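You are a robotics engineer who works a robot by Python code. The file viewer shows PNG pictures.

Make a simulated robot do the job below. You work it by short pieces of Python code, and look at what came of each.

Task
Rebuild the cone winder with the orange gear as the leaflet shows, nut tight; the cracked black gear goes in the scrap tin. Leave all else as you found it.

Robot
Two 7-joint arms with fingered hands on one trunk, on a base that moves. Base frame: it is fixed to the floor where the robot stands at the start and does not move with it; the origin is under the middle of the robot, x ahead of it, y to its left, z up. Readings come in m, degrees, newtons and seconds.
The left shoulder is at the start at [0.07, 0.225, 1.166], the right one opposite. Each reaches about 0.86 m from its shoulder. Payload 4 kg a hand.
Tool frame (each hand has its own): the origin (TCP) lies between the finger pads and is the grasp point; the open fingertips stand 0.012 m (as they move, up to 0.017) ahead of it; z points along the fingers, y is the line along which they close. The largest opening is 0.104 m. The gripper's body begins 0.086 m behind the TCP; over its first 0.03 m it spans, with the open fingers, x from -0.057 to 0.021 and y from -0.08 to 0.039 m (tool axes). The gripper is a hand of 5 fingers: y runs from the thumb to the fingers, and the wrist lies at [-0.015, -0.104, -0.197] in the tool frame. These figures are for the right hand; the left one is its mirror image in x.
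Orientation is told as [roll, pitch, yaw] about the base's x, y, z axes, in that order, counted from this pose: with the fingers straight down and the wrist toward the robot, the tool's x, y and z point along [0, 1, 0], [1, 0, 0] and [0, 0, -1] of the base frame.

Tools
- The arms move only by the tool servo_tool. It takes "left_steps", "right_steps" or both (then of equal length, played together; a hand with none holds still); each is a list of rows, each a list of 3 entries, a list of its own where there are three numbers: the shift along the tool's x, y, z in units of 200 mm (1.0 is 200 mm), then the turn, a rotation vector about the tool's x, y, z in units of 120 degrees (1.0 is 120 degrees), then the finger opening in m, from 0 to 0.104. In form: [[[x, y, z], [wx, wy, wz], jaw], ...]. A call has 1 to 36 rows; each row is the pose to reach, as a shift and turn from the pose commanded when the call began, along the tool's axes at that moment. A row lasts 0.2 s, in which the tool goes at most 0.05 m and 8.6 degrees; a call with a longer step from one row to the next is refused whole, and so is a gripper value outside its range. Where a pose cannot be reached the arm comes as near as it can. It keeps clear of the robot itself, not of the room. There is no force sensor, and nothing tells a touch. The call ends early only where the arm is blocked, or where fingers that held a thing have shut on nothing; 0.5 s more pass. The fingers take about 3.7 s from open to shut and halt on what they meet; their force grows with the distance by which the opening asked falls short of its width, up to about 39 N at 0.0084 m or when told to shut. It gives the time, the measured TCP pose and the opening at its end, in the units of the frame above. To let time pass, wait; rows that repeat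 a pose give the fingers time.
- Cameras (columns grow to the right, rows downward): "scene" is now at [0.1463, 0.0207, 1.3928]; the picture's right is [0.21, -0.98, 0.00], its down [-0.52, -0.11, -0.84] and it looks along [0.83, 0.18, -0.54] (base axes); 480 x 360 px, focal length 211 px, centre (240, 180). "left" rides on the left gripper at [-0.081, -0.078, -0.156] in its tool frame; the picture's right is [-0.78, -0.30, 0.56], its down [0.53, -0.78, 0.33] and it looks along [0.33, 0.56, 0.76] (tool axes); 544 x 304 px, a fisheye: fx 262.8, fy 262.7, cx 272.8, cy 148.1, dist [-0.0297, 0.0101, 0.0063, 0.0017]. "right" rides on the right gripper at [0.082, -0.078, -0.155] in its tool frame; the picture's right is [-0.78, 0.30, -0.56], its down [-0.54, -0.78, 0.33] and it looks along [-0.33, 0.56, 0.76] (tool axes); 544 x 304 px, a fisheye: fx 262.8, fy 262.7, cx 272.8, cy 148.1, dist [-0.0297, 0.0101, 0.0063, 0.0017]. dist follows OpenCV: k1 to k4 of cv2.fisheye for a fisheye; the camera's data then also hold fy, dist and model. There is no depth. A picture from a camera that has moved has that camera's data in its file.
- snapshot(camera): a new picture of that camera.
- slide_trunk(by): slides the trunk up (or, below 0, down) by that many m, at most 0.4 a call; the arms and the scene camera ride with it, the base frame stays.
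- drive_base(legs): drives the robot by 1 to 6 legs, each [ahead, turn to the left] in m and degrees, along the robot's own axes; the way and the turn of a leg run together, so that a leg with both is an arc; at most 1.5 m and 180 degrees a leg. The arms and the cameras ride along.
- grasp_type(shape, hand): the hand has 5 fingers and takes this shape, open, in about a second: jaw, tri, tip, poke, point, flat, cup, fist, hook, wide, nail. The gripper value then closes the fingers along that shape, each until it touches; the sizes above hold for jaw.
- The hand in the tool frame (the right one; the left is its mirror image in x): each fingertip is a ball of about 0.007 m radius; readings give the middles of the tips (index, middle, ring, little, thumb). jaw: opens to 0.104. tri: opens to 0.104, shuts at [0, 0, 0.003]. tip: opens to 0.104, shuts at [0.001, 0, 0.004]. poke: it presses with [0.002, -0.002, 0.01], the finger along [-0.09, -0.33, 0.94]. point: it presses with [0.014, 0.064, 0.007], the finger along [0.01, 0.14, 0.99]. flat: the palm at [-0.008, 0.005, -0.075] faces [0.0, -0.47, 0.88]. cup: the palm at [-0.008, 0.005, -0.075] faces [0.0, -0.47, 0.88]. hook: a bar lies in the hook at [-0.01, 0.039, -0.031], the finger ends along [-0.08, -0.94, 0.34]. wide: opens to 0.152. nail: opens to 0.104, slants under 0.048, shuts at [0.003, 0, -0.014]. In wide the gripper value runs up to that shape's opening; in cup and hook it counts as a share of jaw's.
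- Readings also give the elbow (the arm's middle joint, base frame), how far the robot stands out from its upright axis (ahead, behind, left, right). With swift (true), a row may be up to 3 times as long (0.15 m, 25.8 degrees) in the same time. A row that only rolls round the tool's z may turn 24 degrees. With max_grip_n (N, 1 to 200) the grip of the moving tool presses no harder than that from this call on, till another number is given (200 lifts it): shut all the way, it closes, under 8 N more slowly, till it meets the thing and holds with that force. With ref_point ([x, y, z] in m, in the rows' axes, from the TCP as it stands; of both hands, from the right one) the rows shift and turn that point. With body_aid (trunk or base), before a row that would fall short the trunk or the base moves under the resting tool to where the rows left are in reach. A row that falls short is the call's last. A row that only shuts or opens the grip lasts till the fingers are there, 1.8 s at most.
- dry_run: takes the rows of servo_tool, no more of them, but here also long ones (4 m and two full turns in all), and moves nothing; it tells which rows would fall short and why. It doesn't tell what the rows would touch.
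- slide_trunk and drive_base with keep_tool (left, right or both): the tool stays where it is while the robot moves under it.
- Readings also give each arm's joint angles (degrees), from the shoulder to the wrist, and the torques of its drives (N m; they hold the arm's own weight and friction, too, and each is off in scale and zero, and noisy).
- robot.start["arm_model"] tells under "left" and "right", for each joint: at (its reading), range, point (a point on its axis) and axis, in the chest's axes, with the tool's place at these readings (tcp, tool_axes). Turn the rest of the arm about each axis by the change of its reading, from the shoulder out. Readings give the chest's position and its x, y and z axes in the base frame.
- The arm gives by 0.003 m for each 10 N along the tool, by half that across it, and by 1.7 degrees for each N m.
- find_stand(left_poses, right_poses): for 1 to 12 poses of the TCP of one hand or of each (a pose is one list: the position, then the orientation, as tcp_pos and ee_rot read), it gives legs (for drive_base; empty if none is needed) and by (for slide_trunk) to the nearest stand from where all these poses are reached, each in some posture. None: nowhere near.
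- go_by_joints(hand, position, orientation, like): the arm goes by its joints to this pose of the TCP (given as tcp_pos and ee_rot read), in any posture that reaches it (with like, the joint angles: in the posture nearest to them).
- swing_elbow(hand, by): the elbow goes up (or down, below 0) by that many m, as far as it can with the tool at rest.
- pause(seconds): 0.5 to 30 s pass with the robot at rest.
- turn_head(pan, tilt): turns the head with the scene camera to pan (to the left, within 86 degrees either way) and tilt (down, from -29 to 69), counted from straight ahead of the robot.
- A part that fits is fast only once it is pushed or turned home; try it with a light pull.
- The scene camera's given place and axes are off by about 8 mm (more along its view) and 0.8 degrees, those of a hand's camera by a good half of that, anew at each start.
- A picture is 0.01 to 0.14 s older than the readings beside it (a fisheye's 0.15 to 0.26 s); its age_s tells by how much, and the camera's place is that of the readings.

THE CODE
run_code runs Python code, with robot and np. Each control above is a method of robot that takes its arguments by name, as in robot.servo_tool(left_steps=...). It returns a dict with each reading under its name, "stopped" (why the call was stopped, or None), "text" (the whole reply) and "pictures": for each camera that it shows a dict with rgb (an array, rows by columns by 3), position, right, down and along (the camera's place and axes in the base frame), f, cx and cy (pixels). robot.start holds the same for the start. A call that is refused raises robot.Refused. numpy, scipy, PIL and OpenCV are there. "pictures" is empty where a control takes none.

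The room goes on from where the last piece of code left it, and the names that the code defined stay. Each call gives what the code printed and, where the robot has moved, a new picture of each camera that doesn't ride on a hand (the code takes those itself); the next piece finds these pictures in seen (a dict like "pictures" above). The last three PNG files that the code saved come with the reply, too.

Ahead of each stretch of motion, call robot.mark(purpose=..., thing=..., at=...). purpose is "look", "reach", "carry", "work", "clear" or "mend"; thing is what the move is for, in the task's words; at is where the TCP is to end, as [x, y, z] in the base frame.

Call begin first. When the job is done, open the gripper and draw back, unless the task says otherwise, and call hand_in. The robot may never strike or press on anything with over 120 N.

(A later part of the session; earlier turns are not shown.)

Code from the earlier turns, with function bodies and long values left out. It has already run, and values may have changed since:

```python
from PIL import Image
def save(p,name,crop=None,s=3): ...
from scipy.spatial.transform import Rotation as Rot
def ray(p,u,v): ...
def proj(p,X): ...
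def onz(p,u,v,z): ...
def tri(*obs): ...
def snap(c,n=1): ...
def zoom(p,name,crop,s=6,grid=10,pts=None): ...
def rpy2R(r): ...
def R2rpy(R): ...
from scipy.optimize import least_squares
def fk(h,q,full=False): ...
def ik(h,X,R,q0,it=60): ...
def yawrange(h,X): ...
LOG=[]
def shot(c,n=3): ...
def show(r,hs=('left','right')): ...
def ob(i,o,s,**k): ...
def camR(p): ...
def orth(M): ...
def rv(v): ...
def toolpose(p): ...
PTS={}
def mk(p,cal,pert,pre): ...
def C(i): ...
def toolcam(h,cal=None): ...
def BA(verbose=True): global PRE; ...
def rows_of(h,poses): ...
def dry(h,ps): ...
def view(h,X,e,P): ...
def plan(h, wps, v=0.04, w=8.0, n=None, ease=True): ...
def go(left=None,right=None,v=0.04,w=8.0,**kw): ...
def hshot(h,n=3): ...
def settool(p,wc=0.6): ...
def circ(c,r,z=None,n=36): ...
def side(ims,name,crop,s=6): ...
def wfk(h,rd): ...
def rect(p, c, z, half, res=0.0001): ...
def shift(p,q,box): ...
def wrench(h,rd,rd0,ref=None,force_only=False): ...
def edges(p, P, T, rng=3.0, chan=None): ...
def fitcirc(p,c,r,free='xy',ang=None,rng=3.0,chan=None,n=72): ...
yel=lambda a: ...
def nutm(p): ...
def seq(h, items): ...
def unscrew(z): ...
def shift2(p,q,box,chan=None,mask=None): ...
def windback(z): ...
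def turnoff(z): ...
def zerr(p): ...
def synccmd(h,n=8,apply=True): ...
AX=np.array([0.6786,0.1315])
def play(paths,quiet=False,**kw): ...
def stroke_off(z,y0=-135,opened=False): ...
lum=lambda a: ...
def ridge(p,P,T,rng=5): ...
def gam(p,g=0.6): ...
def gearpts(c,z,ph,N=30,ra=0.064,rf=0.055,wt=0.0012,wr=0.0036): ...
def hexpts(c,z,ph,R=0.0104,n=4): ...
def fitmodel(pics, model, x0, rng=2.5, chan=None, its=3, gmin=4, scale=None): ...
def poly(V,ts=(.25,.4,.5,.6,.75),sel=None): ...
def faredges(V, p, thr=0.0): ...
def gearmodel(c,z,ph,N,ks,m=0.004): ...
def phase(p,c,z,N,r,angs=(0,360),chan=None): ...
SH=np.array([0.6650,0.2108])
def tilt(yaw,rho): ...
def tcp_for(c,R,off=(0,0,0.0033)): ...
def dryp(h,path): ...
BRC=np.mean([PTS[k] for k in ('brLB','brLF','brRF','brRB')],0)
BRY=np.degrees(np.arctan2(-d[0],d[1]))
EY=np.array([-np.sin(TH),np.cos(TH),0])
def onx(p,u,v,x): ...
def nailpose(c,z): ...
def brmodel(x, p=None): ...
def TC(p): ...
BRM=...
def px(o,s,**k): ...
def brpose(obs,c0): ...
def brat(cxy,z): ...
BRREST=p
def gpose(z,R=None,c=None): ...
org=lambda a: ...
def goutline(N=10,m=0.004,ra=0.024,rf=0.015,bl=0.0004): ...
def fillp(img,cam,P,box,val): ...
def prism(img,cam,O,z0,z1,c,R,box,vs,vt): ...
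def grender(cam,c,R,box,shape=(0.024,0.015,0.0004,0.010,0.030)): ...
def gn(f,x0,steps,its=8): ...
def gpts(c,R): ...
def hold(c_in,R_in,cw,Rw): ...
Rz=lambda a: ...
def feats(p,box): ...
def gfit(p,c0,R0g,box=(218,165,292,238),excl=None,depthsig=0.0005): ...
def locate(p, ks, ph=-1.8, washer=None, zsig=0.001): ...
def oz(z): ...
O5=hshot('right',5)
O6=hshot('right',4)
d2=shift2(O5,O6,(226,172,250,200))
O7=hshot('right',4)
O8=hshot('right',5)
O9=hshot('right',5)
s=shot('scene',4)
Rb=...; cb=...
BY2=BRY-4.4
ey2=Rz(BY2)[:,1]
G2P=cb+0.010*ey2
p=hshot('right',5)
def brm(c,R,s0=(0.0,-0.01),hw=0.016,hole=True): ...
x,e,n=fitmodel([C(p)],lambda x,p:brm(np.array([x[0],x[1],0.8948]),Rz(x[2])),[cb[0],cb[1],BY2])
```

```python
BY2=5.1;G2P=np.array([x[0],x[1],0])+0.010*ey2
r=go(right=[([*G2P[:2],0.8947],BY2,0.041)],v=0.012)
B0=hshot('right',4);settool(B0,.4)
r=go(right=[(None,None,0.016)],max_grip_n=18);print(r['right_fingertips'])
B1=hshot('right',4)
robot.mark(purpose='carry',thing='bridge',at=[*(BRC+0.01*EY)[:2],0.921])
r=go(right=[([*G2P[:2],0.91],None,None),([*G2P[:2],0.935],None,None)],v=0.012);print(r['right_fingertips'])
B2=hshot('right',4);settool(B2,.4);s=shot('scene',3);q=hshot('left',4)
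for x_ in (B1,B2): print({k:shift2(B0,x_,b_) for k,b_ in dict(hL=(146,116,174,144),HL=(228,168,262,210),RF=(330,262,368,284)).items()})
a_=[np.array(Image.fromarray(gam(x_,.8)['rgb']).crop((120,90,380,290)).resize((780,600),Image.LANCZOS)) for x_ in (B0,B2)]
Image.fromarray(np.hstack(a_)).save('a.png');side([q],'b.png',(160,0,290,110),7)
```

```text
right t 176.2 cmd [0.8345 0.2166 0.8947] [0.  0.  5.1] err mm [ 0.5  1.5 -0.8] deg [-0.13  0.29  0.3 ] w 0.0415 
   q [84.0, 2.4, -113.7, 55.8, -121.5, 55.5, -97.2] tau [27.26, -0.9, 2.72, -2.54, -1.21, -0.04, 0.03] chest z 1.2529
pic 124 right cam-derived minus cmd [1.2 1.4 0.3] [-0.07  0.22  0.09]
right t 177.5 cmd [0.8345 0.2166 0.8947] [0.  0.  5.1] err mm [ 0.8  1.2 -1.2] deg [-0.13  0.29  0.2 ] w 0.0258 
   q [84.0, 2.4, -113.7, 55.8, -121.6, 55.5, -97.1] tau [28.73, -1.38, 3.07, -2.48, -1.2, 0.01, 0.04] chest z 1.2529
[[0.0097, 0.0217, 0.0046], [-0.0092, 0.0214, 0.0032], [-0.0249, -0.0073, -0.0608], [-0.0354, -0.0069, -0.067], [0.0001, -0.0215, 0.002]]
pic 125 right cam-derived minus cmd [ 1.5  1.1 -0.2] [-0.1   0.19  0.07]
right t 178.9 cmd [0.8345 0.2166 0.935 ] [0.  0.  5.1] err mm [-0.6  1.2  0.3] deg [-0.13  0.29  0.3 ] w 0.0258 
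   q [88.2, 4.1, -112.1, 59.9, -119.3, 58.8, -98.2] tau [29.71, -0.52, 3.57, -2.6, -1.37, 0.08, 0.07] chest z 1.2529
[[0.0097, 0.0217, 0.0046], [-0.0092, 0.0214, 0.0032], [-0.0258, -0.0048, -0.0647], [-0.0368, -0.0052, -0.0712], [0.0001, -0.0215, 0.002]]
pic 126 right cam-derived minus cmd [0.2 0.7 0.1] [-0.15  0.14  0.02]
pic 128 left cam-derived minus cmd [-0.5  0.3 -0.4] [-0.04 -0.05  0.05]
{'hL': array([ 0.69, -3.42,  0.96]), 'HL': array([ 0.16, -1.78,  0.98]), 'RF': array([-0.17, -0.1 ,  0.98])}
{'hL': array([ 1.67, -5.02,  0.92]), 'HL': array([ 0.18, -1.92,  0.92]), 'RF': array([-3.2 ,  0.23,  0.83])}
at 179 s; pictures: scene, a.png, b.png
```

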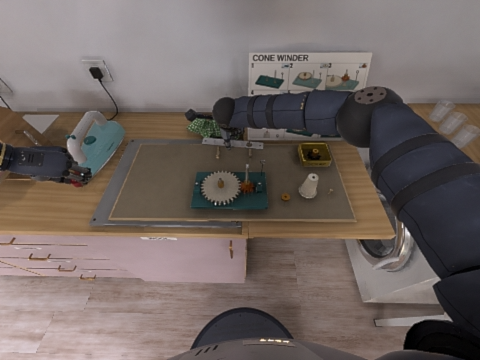

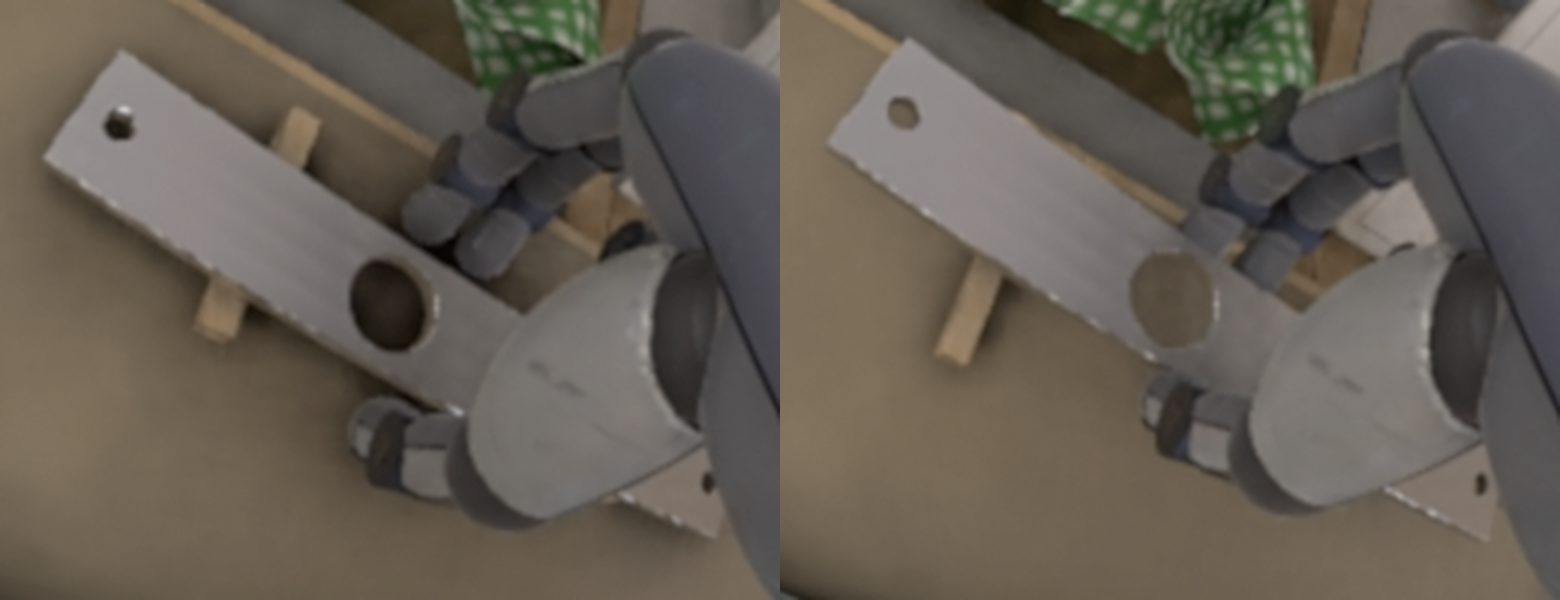

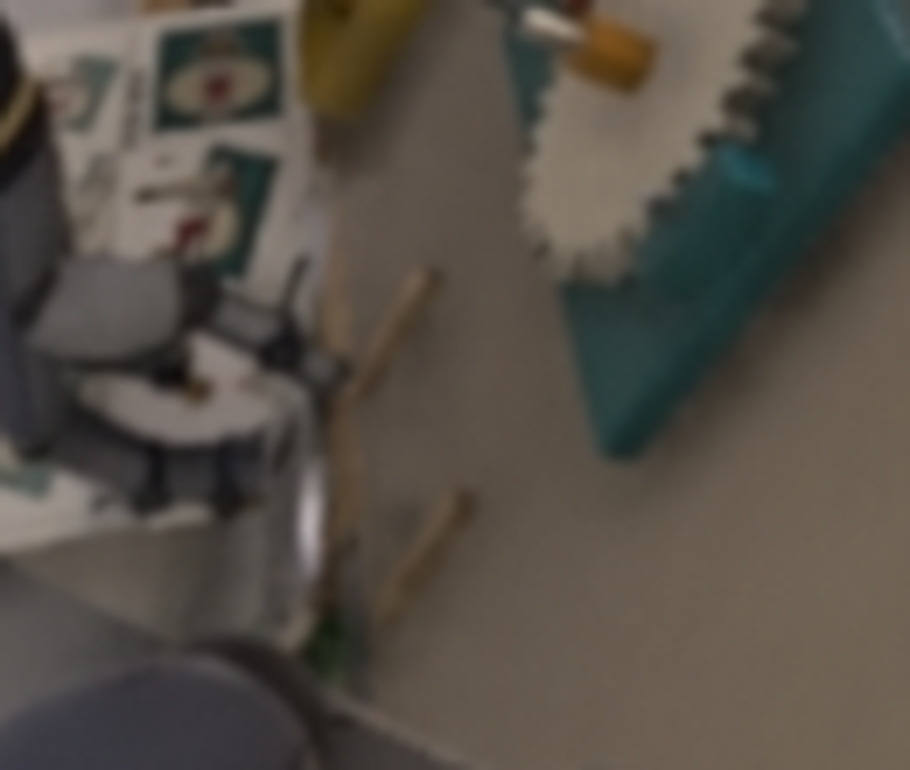

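```python
def brfull(c,R):
    P=[];T=[]
    def add(p,t): P.append(p);T.append(t)
    for s in np.arange(0.032,0.104,0.003): add([0.0157,s,0],[0,1,0])
    for s in np.r_[np.arange(0.026,0.100,0.003),np.arange(-0.104,-0.072,0.002)]: add([-0.0157,s,-0.0035],[0,1,0])
    for s in np.arange(-0.013,0.0135,0.0015): add([s,0.1075,0],[1,0,0])
    for s in np.arange(-0.014,-0.004,0.001): add([s,-0.1075,0],[1,0,0])
    for a in np.radians(np.arange(70,200,6)): add([0.0112*np.cos(a),0.022+0.0112*np.sin(a),0],[-np.sin(a),np.cos(a),0])
    for a in np.radians(np.arange(120,270,12)): add([0.0034*np.cos(a),0.0976+0.0034*np.sin(a),0],[-np.sin(a),np.cos(a),0])
    for a in np.radians(np.arange(50,190,12)): add([0.0034*np.cos(a),-0.0976+0.0034*np.sin(a),0],[-np.sin(a),np.cos(a),0])
    return c+np.array(P)@R.T,np.array(T,float)@R.T
def brfit(p,c0,R0b,pts=None,name=None):
    cam=TC(p)
    if pts:
        f=lambda x:np.r_[np.concatenate([proj(cam,c0+R0b@x[:3]+R0b@rv(x[3:])@np.array(BRM[n]))[0]-uv for n,uv in pts.items()]),x[4]/0.1]
        x=least_squares(f,np.zeros(6)).x;c1=c0+R0b@x[:3];R1=R0b@rv(x[3:])
    else: c1,R1=c0,R0b
    x,e,n=fitmodel([cam],lambda x,q:brfull(c1+R1@x[:3],R1@rv(x[3:])),np.zeros(6),rng=2.0,gmin=3)
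    c=c1+R1@x[:3];R=R1@rv(x[3:])
    print('vs ref: shift mm',(R0b.T@(c-c0)*1e3).round(2),'turn',Rot.from_matrix(R0b.T@R).as_rotvec(degrees=True).round(2),'res',e,n)
    if name: zoom(gam(cam,.8),name,(120,85,380,290),5,20,np.vstack([brfull(c,R)[0],c+np.array(list(BRM.values()))@R.T]))
    return c,R
Xt,Rt=B0['tool'];cR=Rt.T@(np.array([0.8354,0.2067,0.8948])-Xt);RR=Rt.T@Rz(5.05)
c_0,R_0=brfit(B0,cR,RR,px((120,90),3,LB=(123,49),LF=(43,156),hL=(119,123),HL=(394,304),RF=(716,536),hR=(708,483)),'a.png')
c_2,R_2=brfit(B2,c_0,R_0,px((120,90),3,LB=(129,37),LF=(47,142),hL=(123,112),HL=(394,298),RF=(708,539),hR=(701,484)),'b.png')
```

```text
vs ref: shift mm [ 0.73 -1.02 -1.17] turn [-1.06 -3.13 -0.33] res 0.2 130
vs ref: shift mm [ 1.06  0.87 -0.41] turn [ 1.06  1.16 -0.99] res 0.21 132
at 179 s; pictures: a.png, b.png
```

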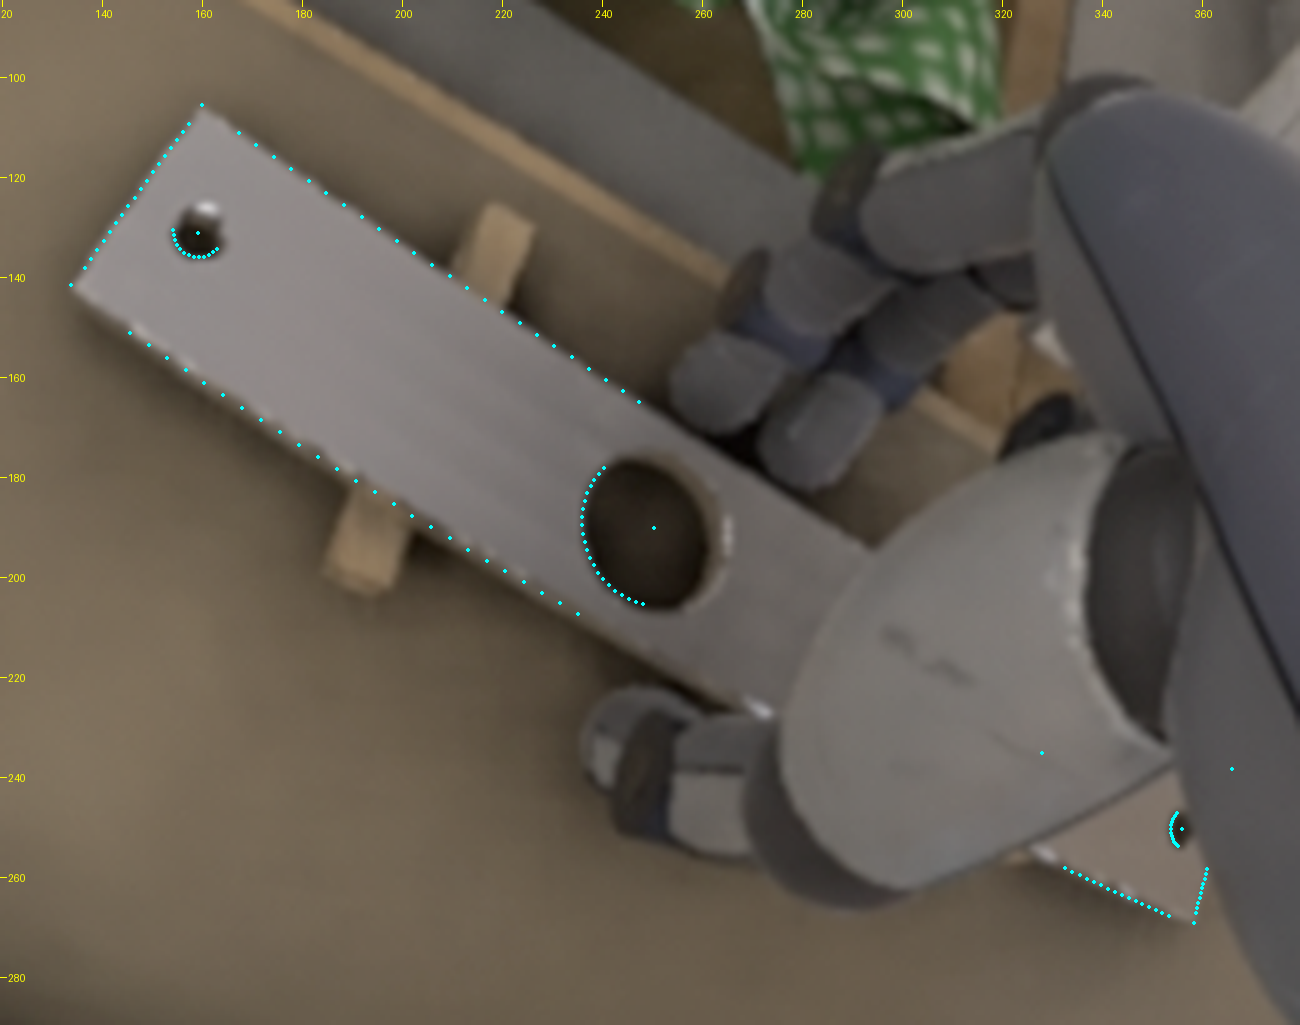

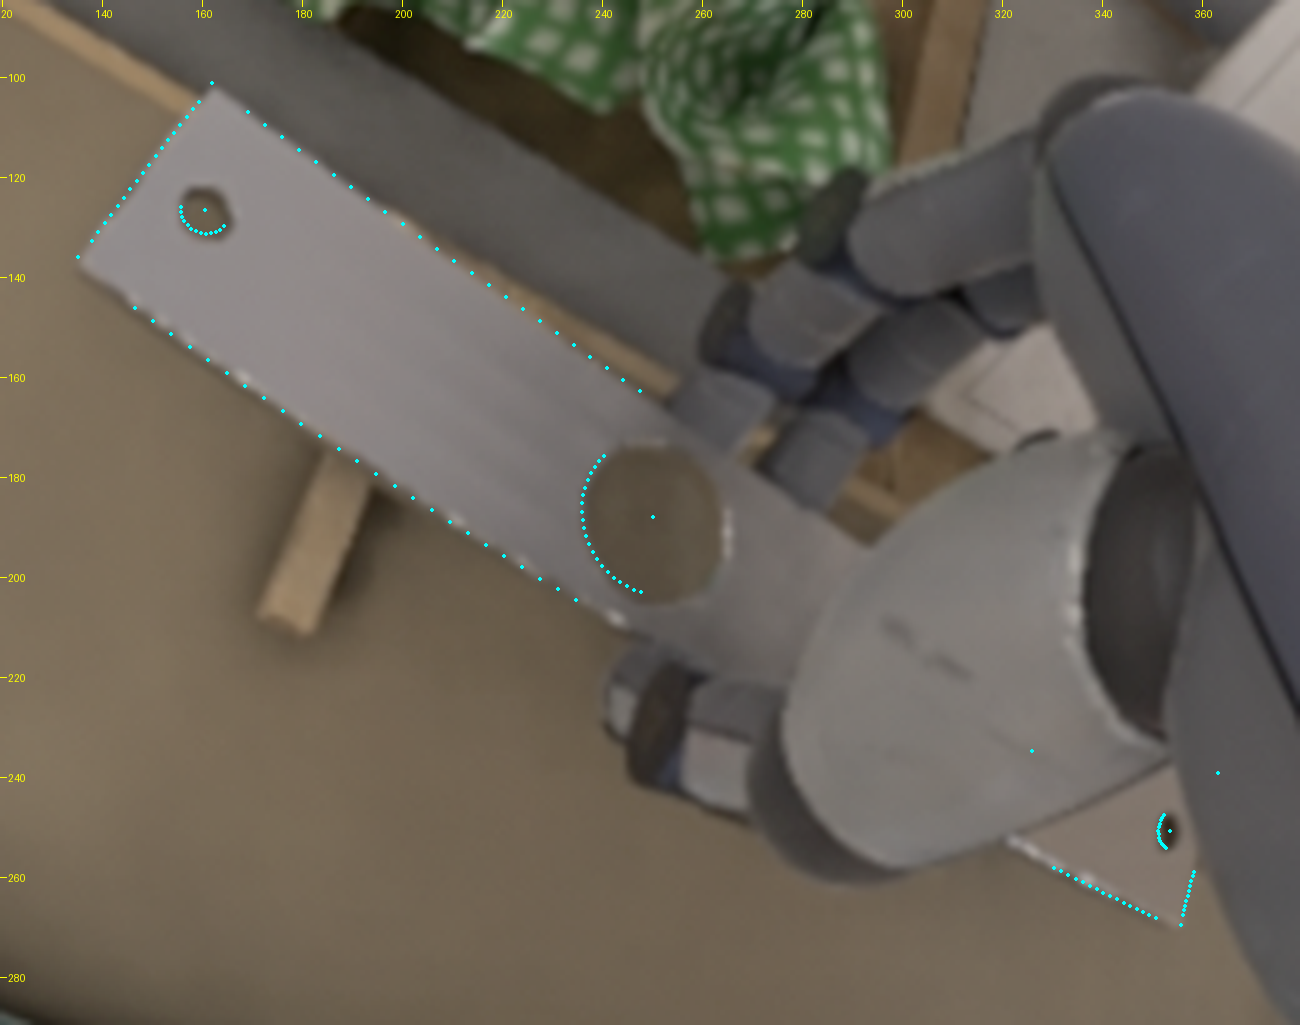

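```python
def diffpose(c,R): return cR+RR@(R_0.T@(c-c_0)),RR@(R_0.T@R)
cH,RH=diffpose(c_2,R_2)
BRC=np.array([0.6688,0.1888,0.917]);RBW=Rz(BRY)
def bpose(z,d=(0,0)): return hold(cH,RH,[BRC[0]+d[0],BRC[1]+d[1],z],RBW)
X,Rh=bpose(1.03);print(X,R2rpy(Rh))
path=seq('right',[([([0.825,0.214,0.985],None,None),([0.79,0.21,1.025],Rh,None),(X+[0.04,0.005,0.008],None,None),(X+[0.005,0,0.004],None,None),(X-[0,0,0.004],None,None)],dict(v=0.025))])
r=play({'right':path})
B3=hshot('right',4);settool(B3,.4);s=shot('scene',3)
dd={k:shift2(B2,B3,b_) for k,b_ in dict(hL=(148,112,176,140),RF=(330,256,366,280)).items()};print(dd)
zoom(gam(TC(B3),.8),'a.png',(120,85,380,290),5,20,c_2+np.array(list(BRM.values()))@R_2.T);side([s],'b.png',(170,130,300,225),8)
```

```text
[0.6665 0.1984 1.03  ] [-1.1174 -0.9926 10.8121]
right t 181.7 cmd [0.6665 0.1984 1.026 ] [-1.1 -1.  10.8] err mm [ 0.5  0.7 -0.5] deg [ 0.02 -0.   -0.31] w 0.0258 
   q [102.5, 12.6, -109.1, 104.8, -120.6, 78.3, -76.5] tau [24.52, -0.35, 4.67, -2.63, -1.45, 0.42, 0.03] chest z 1.2529
pic 129 right cam-derived minus cmd [ 1.9  0.8 -0. ] [ 0.03  0.13 -0.34]
{'hL': array([0.02, 0.13, 0.97]), 'RF': array([-0.43,  0.05,  0.7 ])}
at 182 s; pictures: scene, a.png, b.png
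```

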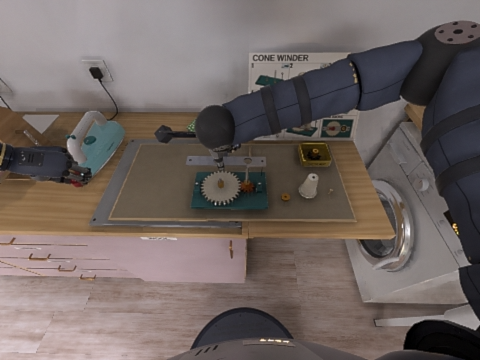

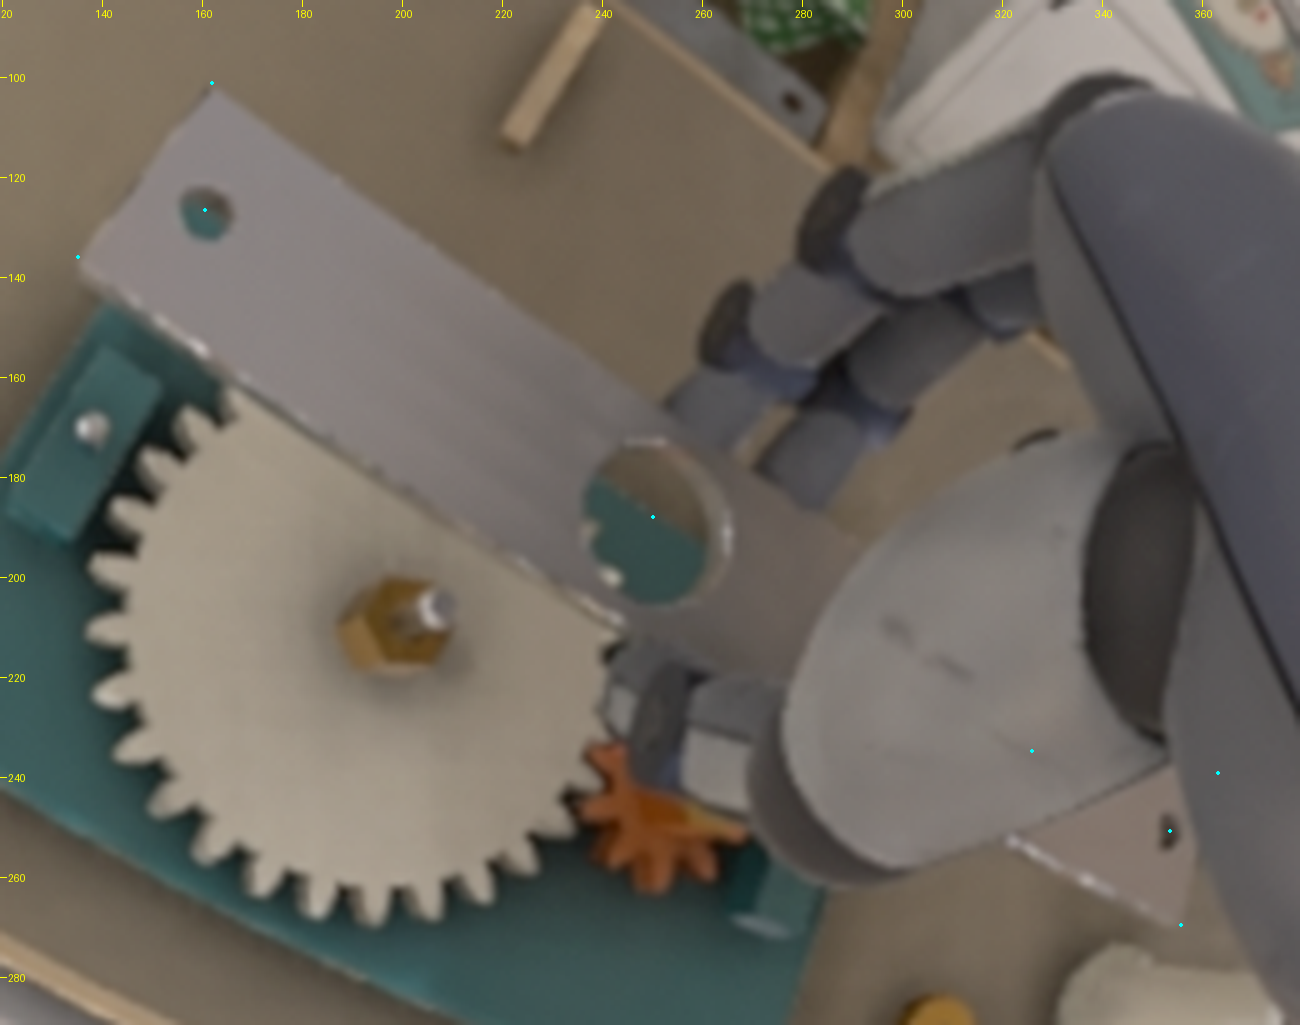

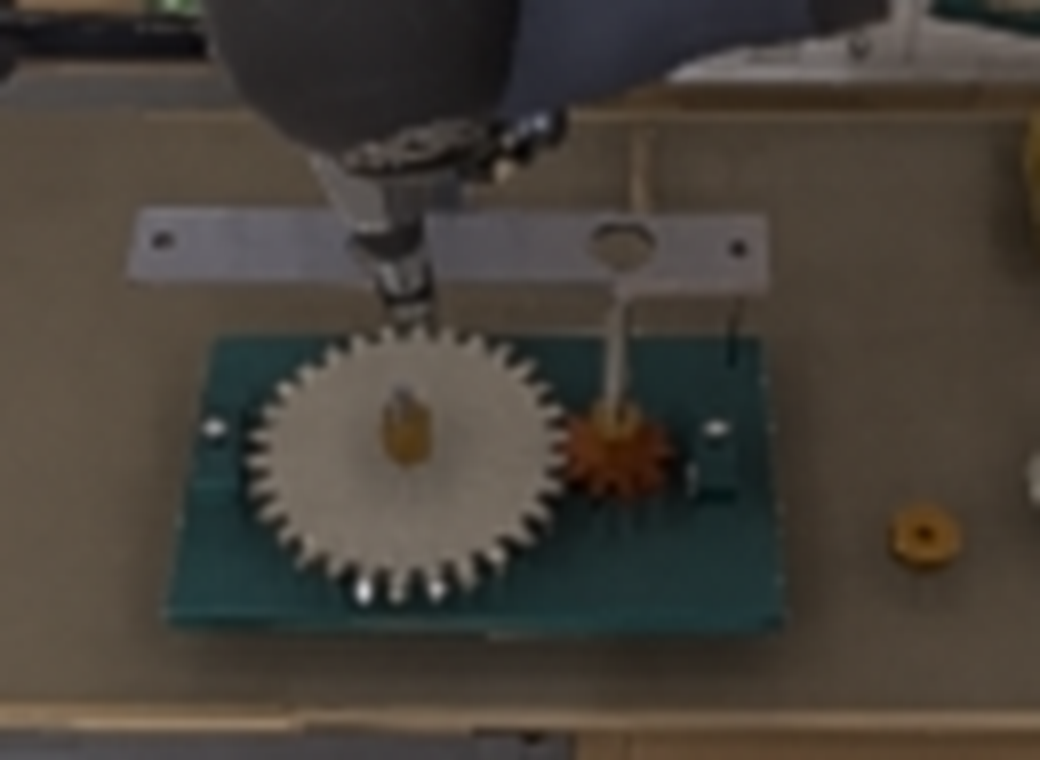

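```python
p=hshot('right');save(p,'a.png',s=2.5)
s=shot('scene');save(s,'b.png',s=2.5)
print(cH,RH,RBW,bpose(0.945))
```

```text
pic 131 right cam-derived minus cmd [ 1.9  0.8 -0. ] [ 0.03  0.13 -0.34]
[-0.0099  0.0005  0.0002] [[-0.0201  0.9996 -0.0195]
 [ 0.9996  0.0204  0.0173]
 [ 0.0177 -0.0191 -0.9997]] [[ 0.9859 -0.1675  0.    ]
 [ 0.1675  0.9859  0.    ]
 [ 0.      0.      1.    ]] (array([0.6665, 0.1984, 0.945 ]), array([[-0.1872,  0.9821,  0.0207],
       [ 0.9821,  0.1876, -0.0159],
       [-0.0195,  0.0173, -0.9997]]))
at 182 s; pictures: a.png, b.png
```

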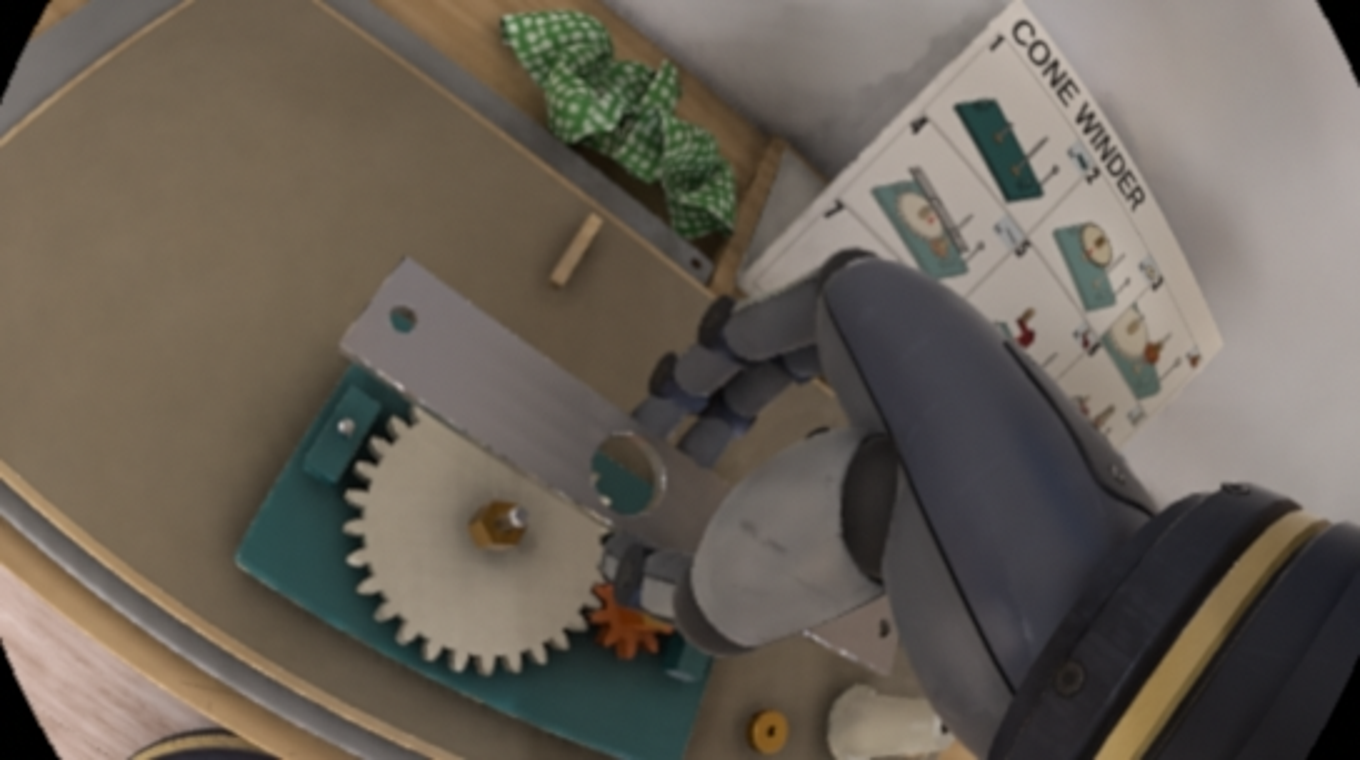

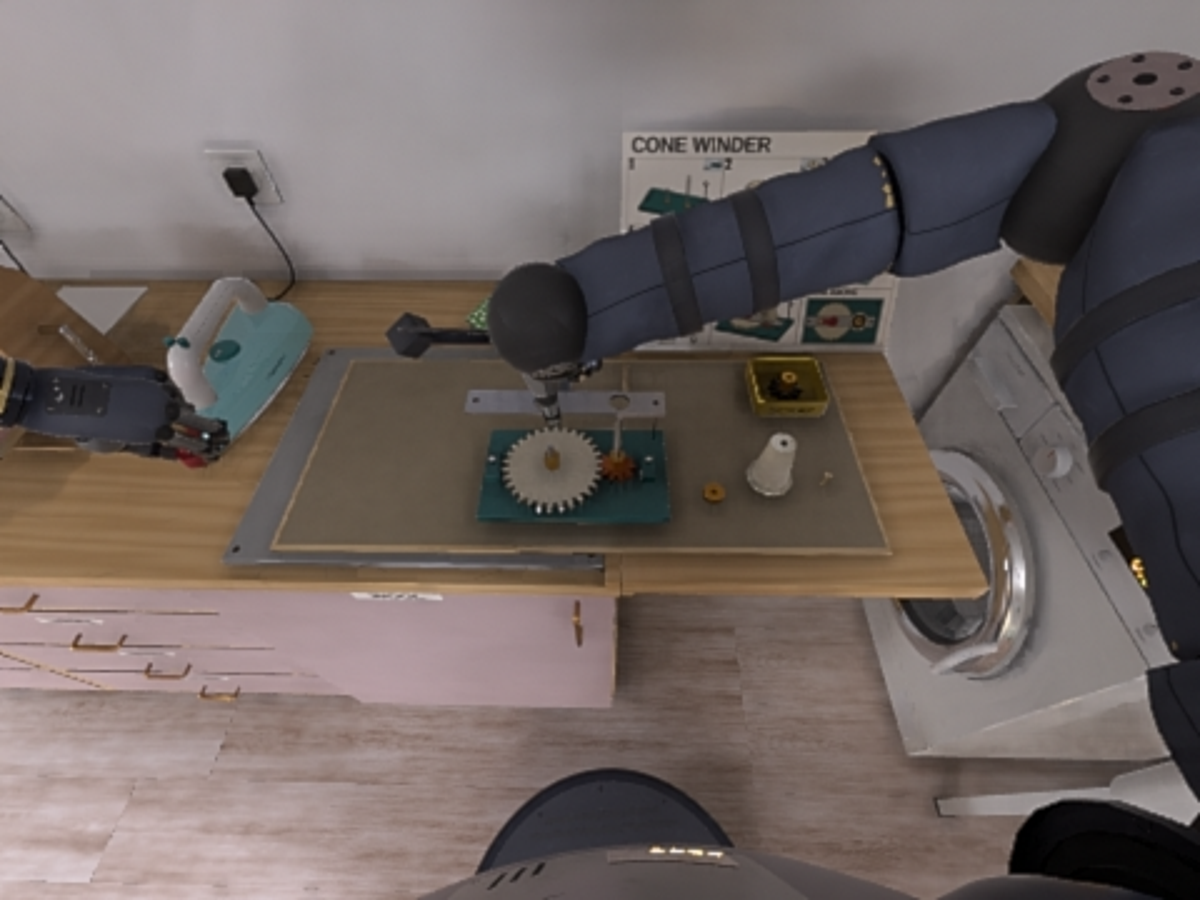

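```python
X,R=bpose(0.9205)
robot.mark(purpose='carry',thing='bridge',at=X.tolist())
X,R=bpose(0.940)
r=go(right=[(X,R,None)],v=0.012)
B4=hshot('right');settool(B4,.4);print(zerr(B4))
save(B4,'a.png',s=2.5)
s=shot('scene');zoom(s,'b.png',(175,140,285,220),10)
zoom(B4,'c.png',(125,95,385,280),5)
```

```text
right t 183.9 cmd [0.6665 0.1984 0.94  ] [-1.1 -1.  10.8] err mm [ 0.8 -0.2 -1.7] deg [ 0.02 -0.   -0.21] w 0.0261 
   q [94.1, 9.9, -116.1, 101.1, -130.3, 73.7, -70.8] tau [24.25, -0.26, 4.22, -1.74, -1.61, 0.44, 0.03] chest z 1.2557
pic 133 right cam-derived minus cmd [ 0.8  0.4 -1.3] [ 0.07  0.11 -0.35]
-0.0009167661090017099
at 184 s; pictures: scene, a.png, b.png, c.png
```

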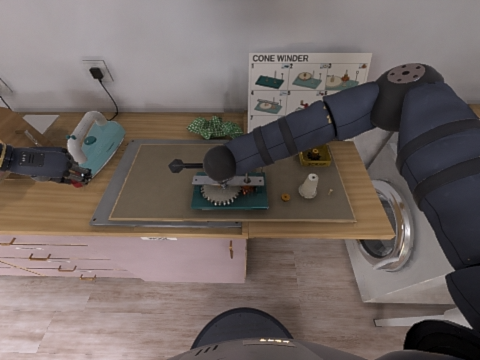

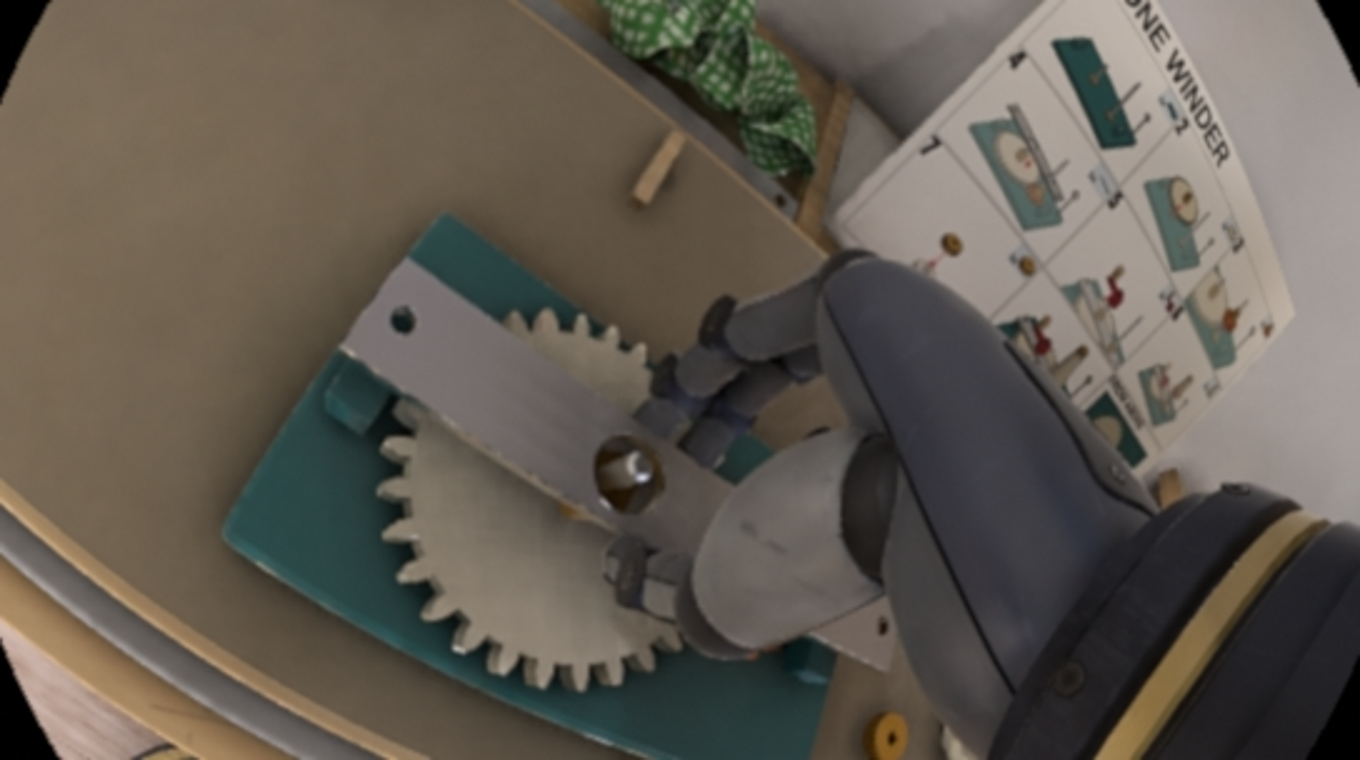

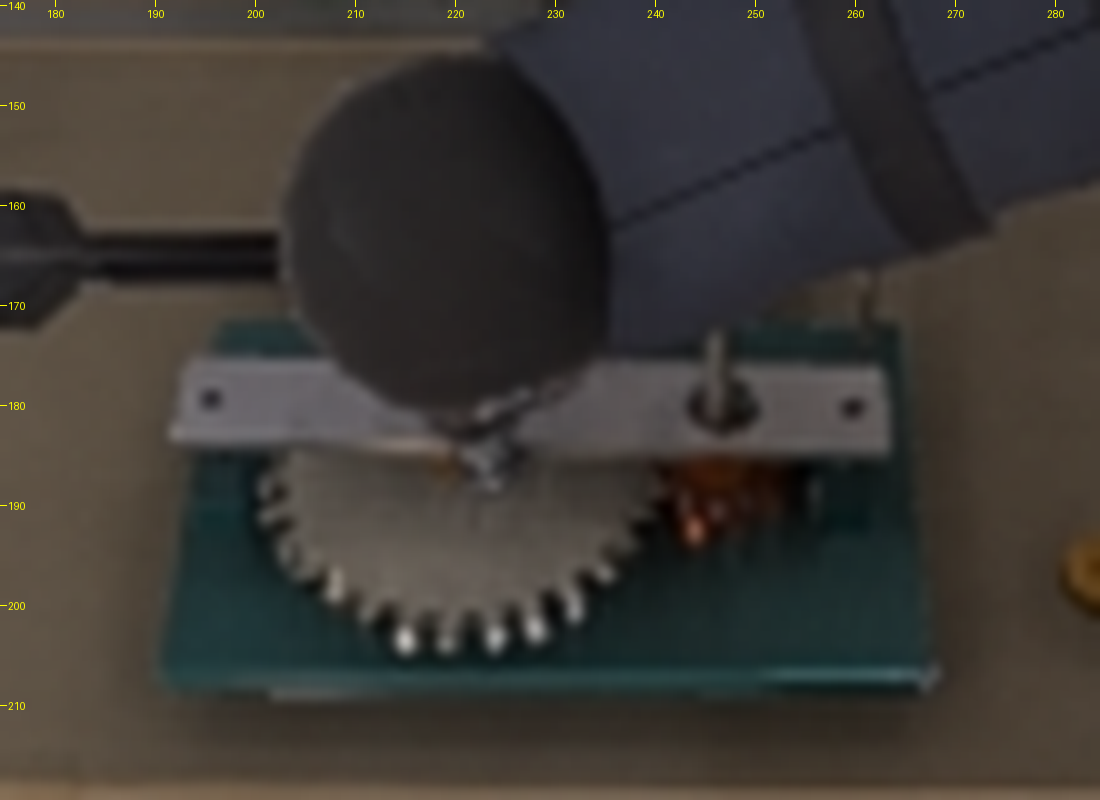

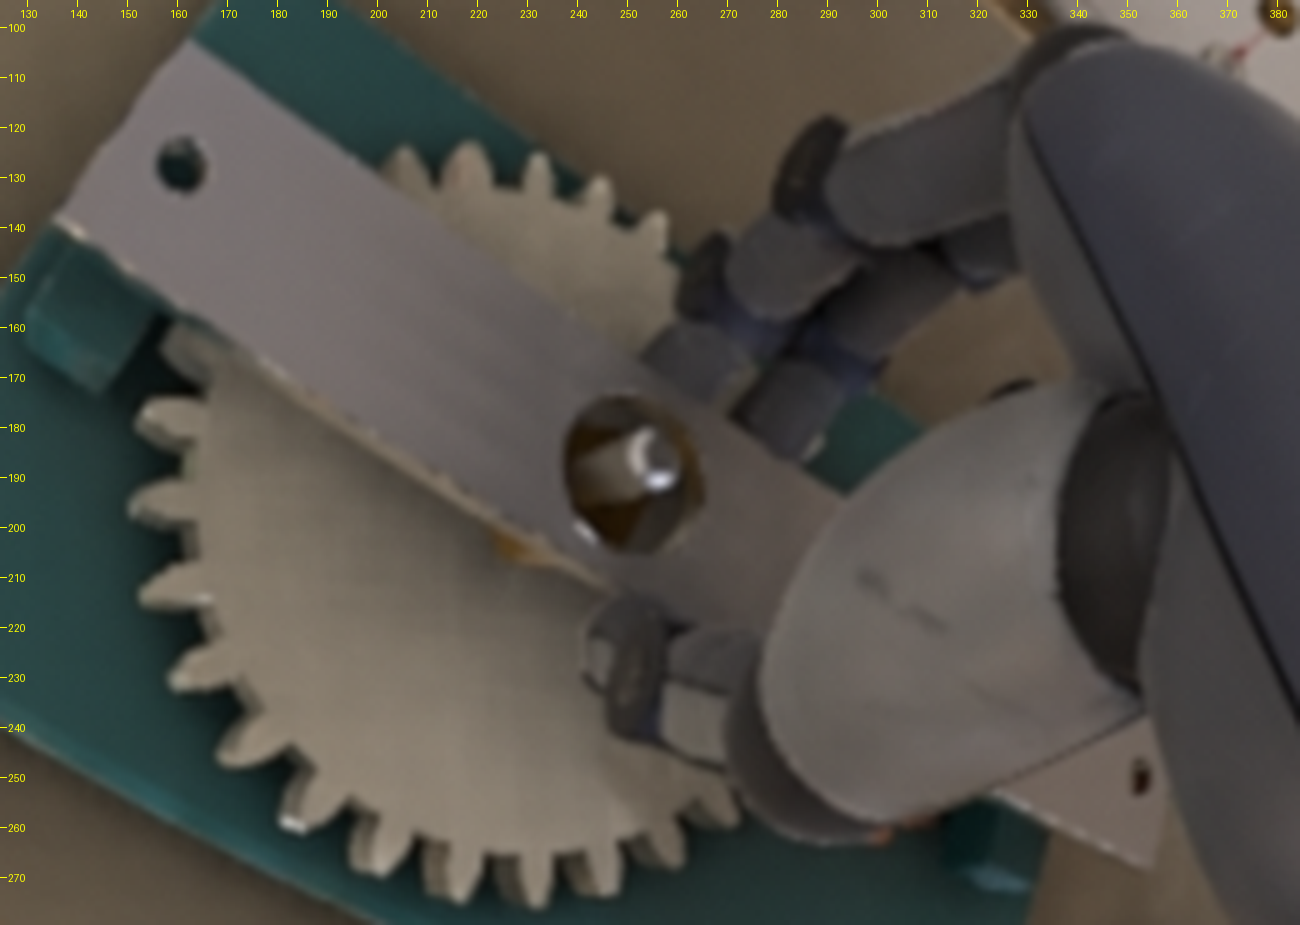

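```python
print(BRM if not hasattr(BRM,'shape') else BRM.shape)
for box in [(150,116,172,138),(345,240,358,262),(156,98,176,116)]:
    print(shift2(LOG[131],B4,box))
locate(B4,[0,1,2,3,4,10,11,12,13,14,15,16,17,18,19,20])
```

```text
{'LB': [0.016, 0.1077, 0], 'LF': [-0.016, 0.1077, 0], 'RB': [0.016, -0.1077, 0], 'RF': [-0.016, -0.1077, 0], 'hL': [0, 0.0976, 0], 'hR': [0, -0.0976, 0], 'HL': [0, 0.022, 0], 'HR': [0, -0.058, 0]}
[-0.12  0.86  0.97]
[-0.47 -0.69  0.96]
[-0.6  -0.18  0.99]
hand minus aim, mm [-0.09  0.86 -0.89] gear phase -1.67 res 0.21 88
at 184 s; pictures: none, as the robot has not moved
```

```python
c3,R3=brfit(LOG[131],cH,RH)
c4,R4=brfit(B4,cH,RH,name='a.png')
X,ph=locate(B4,[0,1,2,3,4,10,11,12,13,14,15,16,17,18,19,20])
Rt=B4['tool'][1]
cw=X+Rt@c4;Rw=Rt@R4
print('bridge centre',cw,(cw-BRC)*1e3,Rot.from_matrix(RBW.T@Rw).as_rotvec(degrees=True))
for n,t in (('hL',PTS['pinL']),('HL',np.r_[SH[:2],0.917]),('HR',np.r_[AX[:2],0.917]),('hR',PTS['pinR'])):
    print(n,((cw+Rw@np.array(BRM[n])-t)*1e3).round(2))
B4['tool']=(X,Rt)
pts=[PTS[k] for k in ('FL','BL','shaft','FR')]
zoom(gam(C(B4),.8),'b.png',(80,75,340,290),5,20,np.vstack([pts,circ([SH[0],SH[1],0.9448],0.003,n=12)]))
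side([LOG[131],B4],'c.png',(230,165,275,212),14)
```

```text
vs ref: shift mm [ 0.51 -1.39 -1.14] turn [-0.93 -4.33 -0.26] res 0.2 117
vs ref: shift mm [ 0.73 -1.77 -0.89] turn [ 0.07 -3.77  0.55] res 0.19 122
hand minus aim, mm [-0.09  0.86 -0.89] gear phase -1.67 res 0.21 88
bridge centre [0.6697 0.188  0.9382] [ 0.8928 -0.7782 21.2105] [ 0.0951 -3.7418  0.384 ]
hL [ 0.18 -0.91 20.11]
HL [ 0.86 -1.11 21.24]
HR [ 1.19 -0.59 21.13]
hR [ 1.44 -0.65 19.72]
at 184 s; pictures: a.png, b.png, c.png
```

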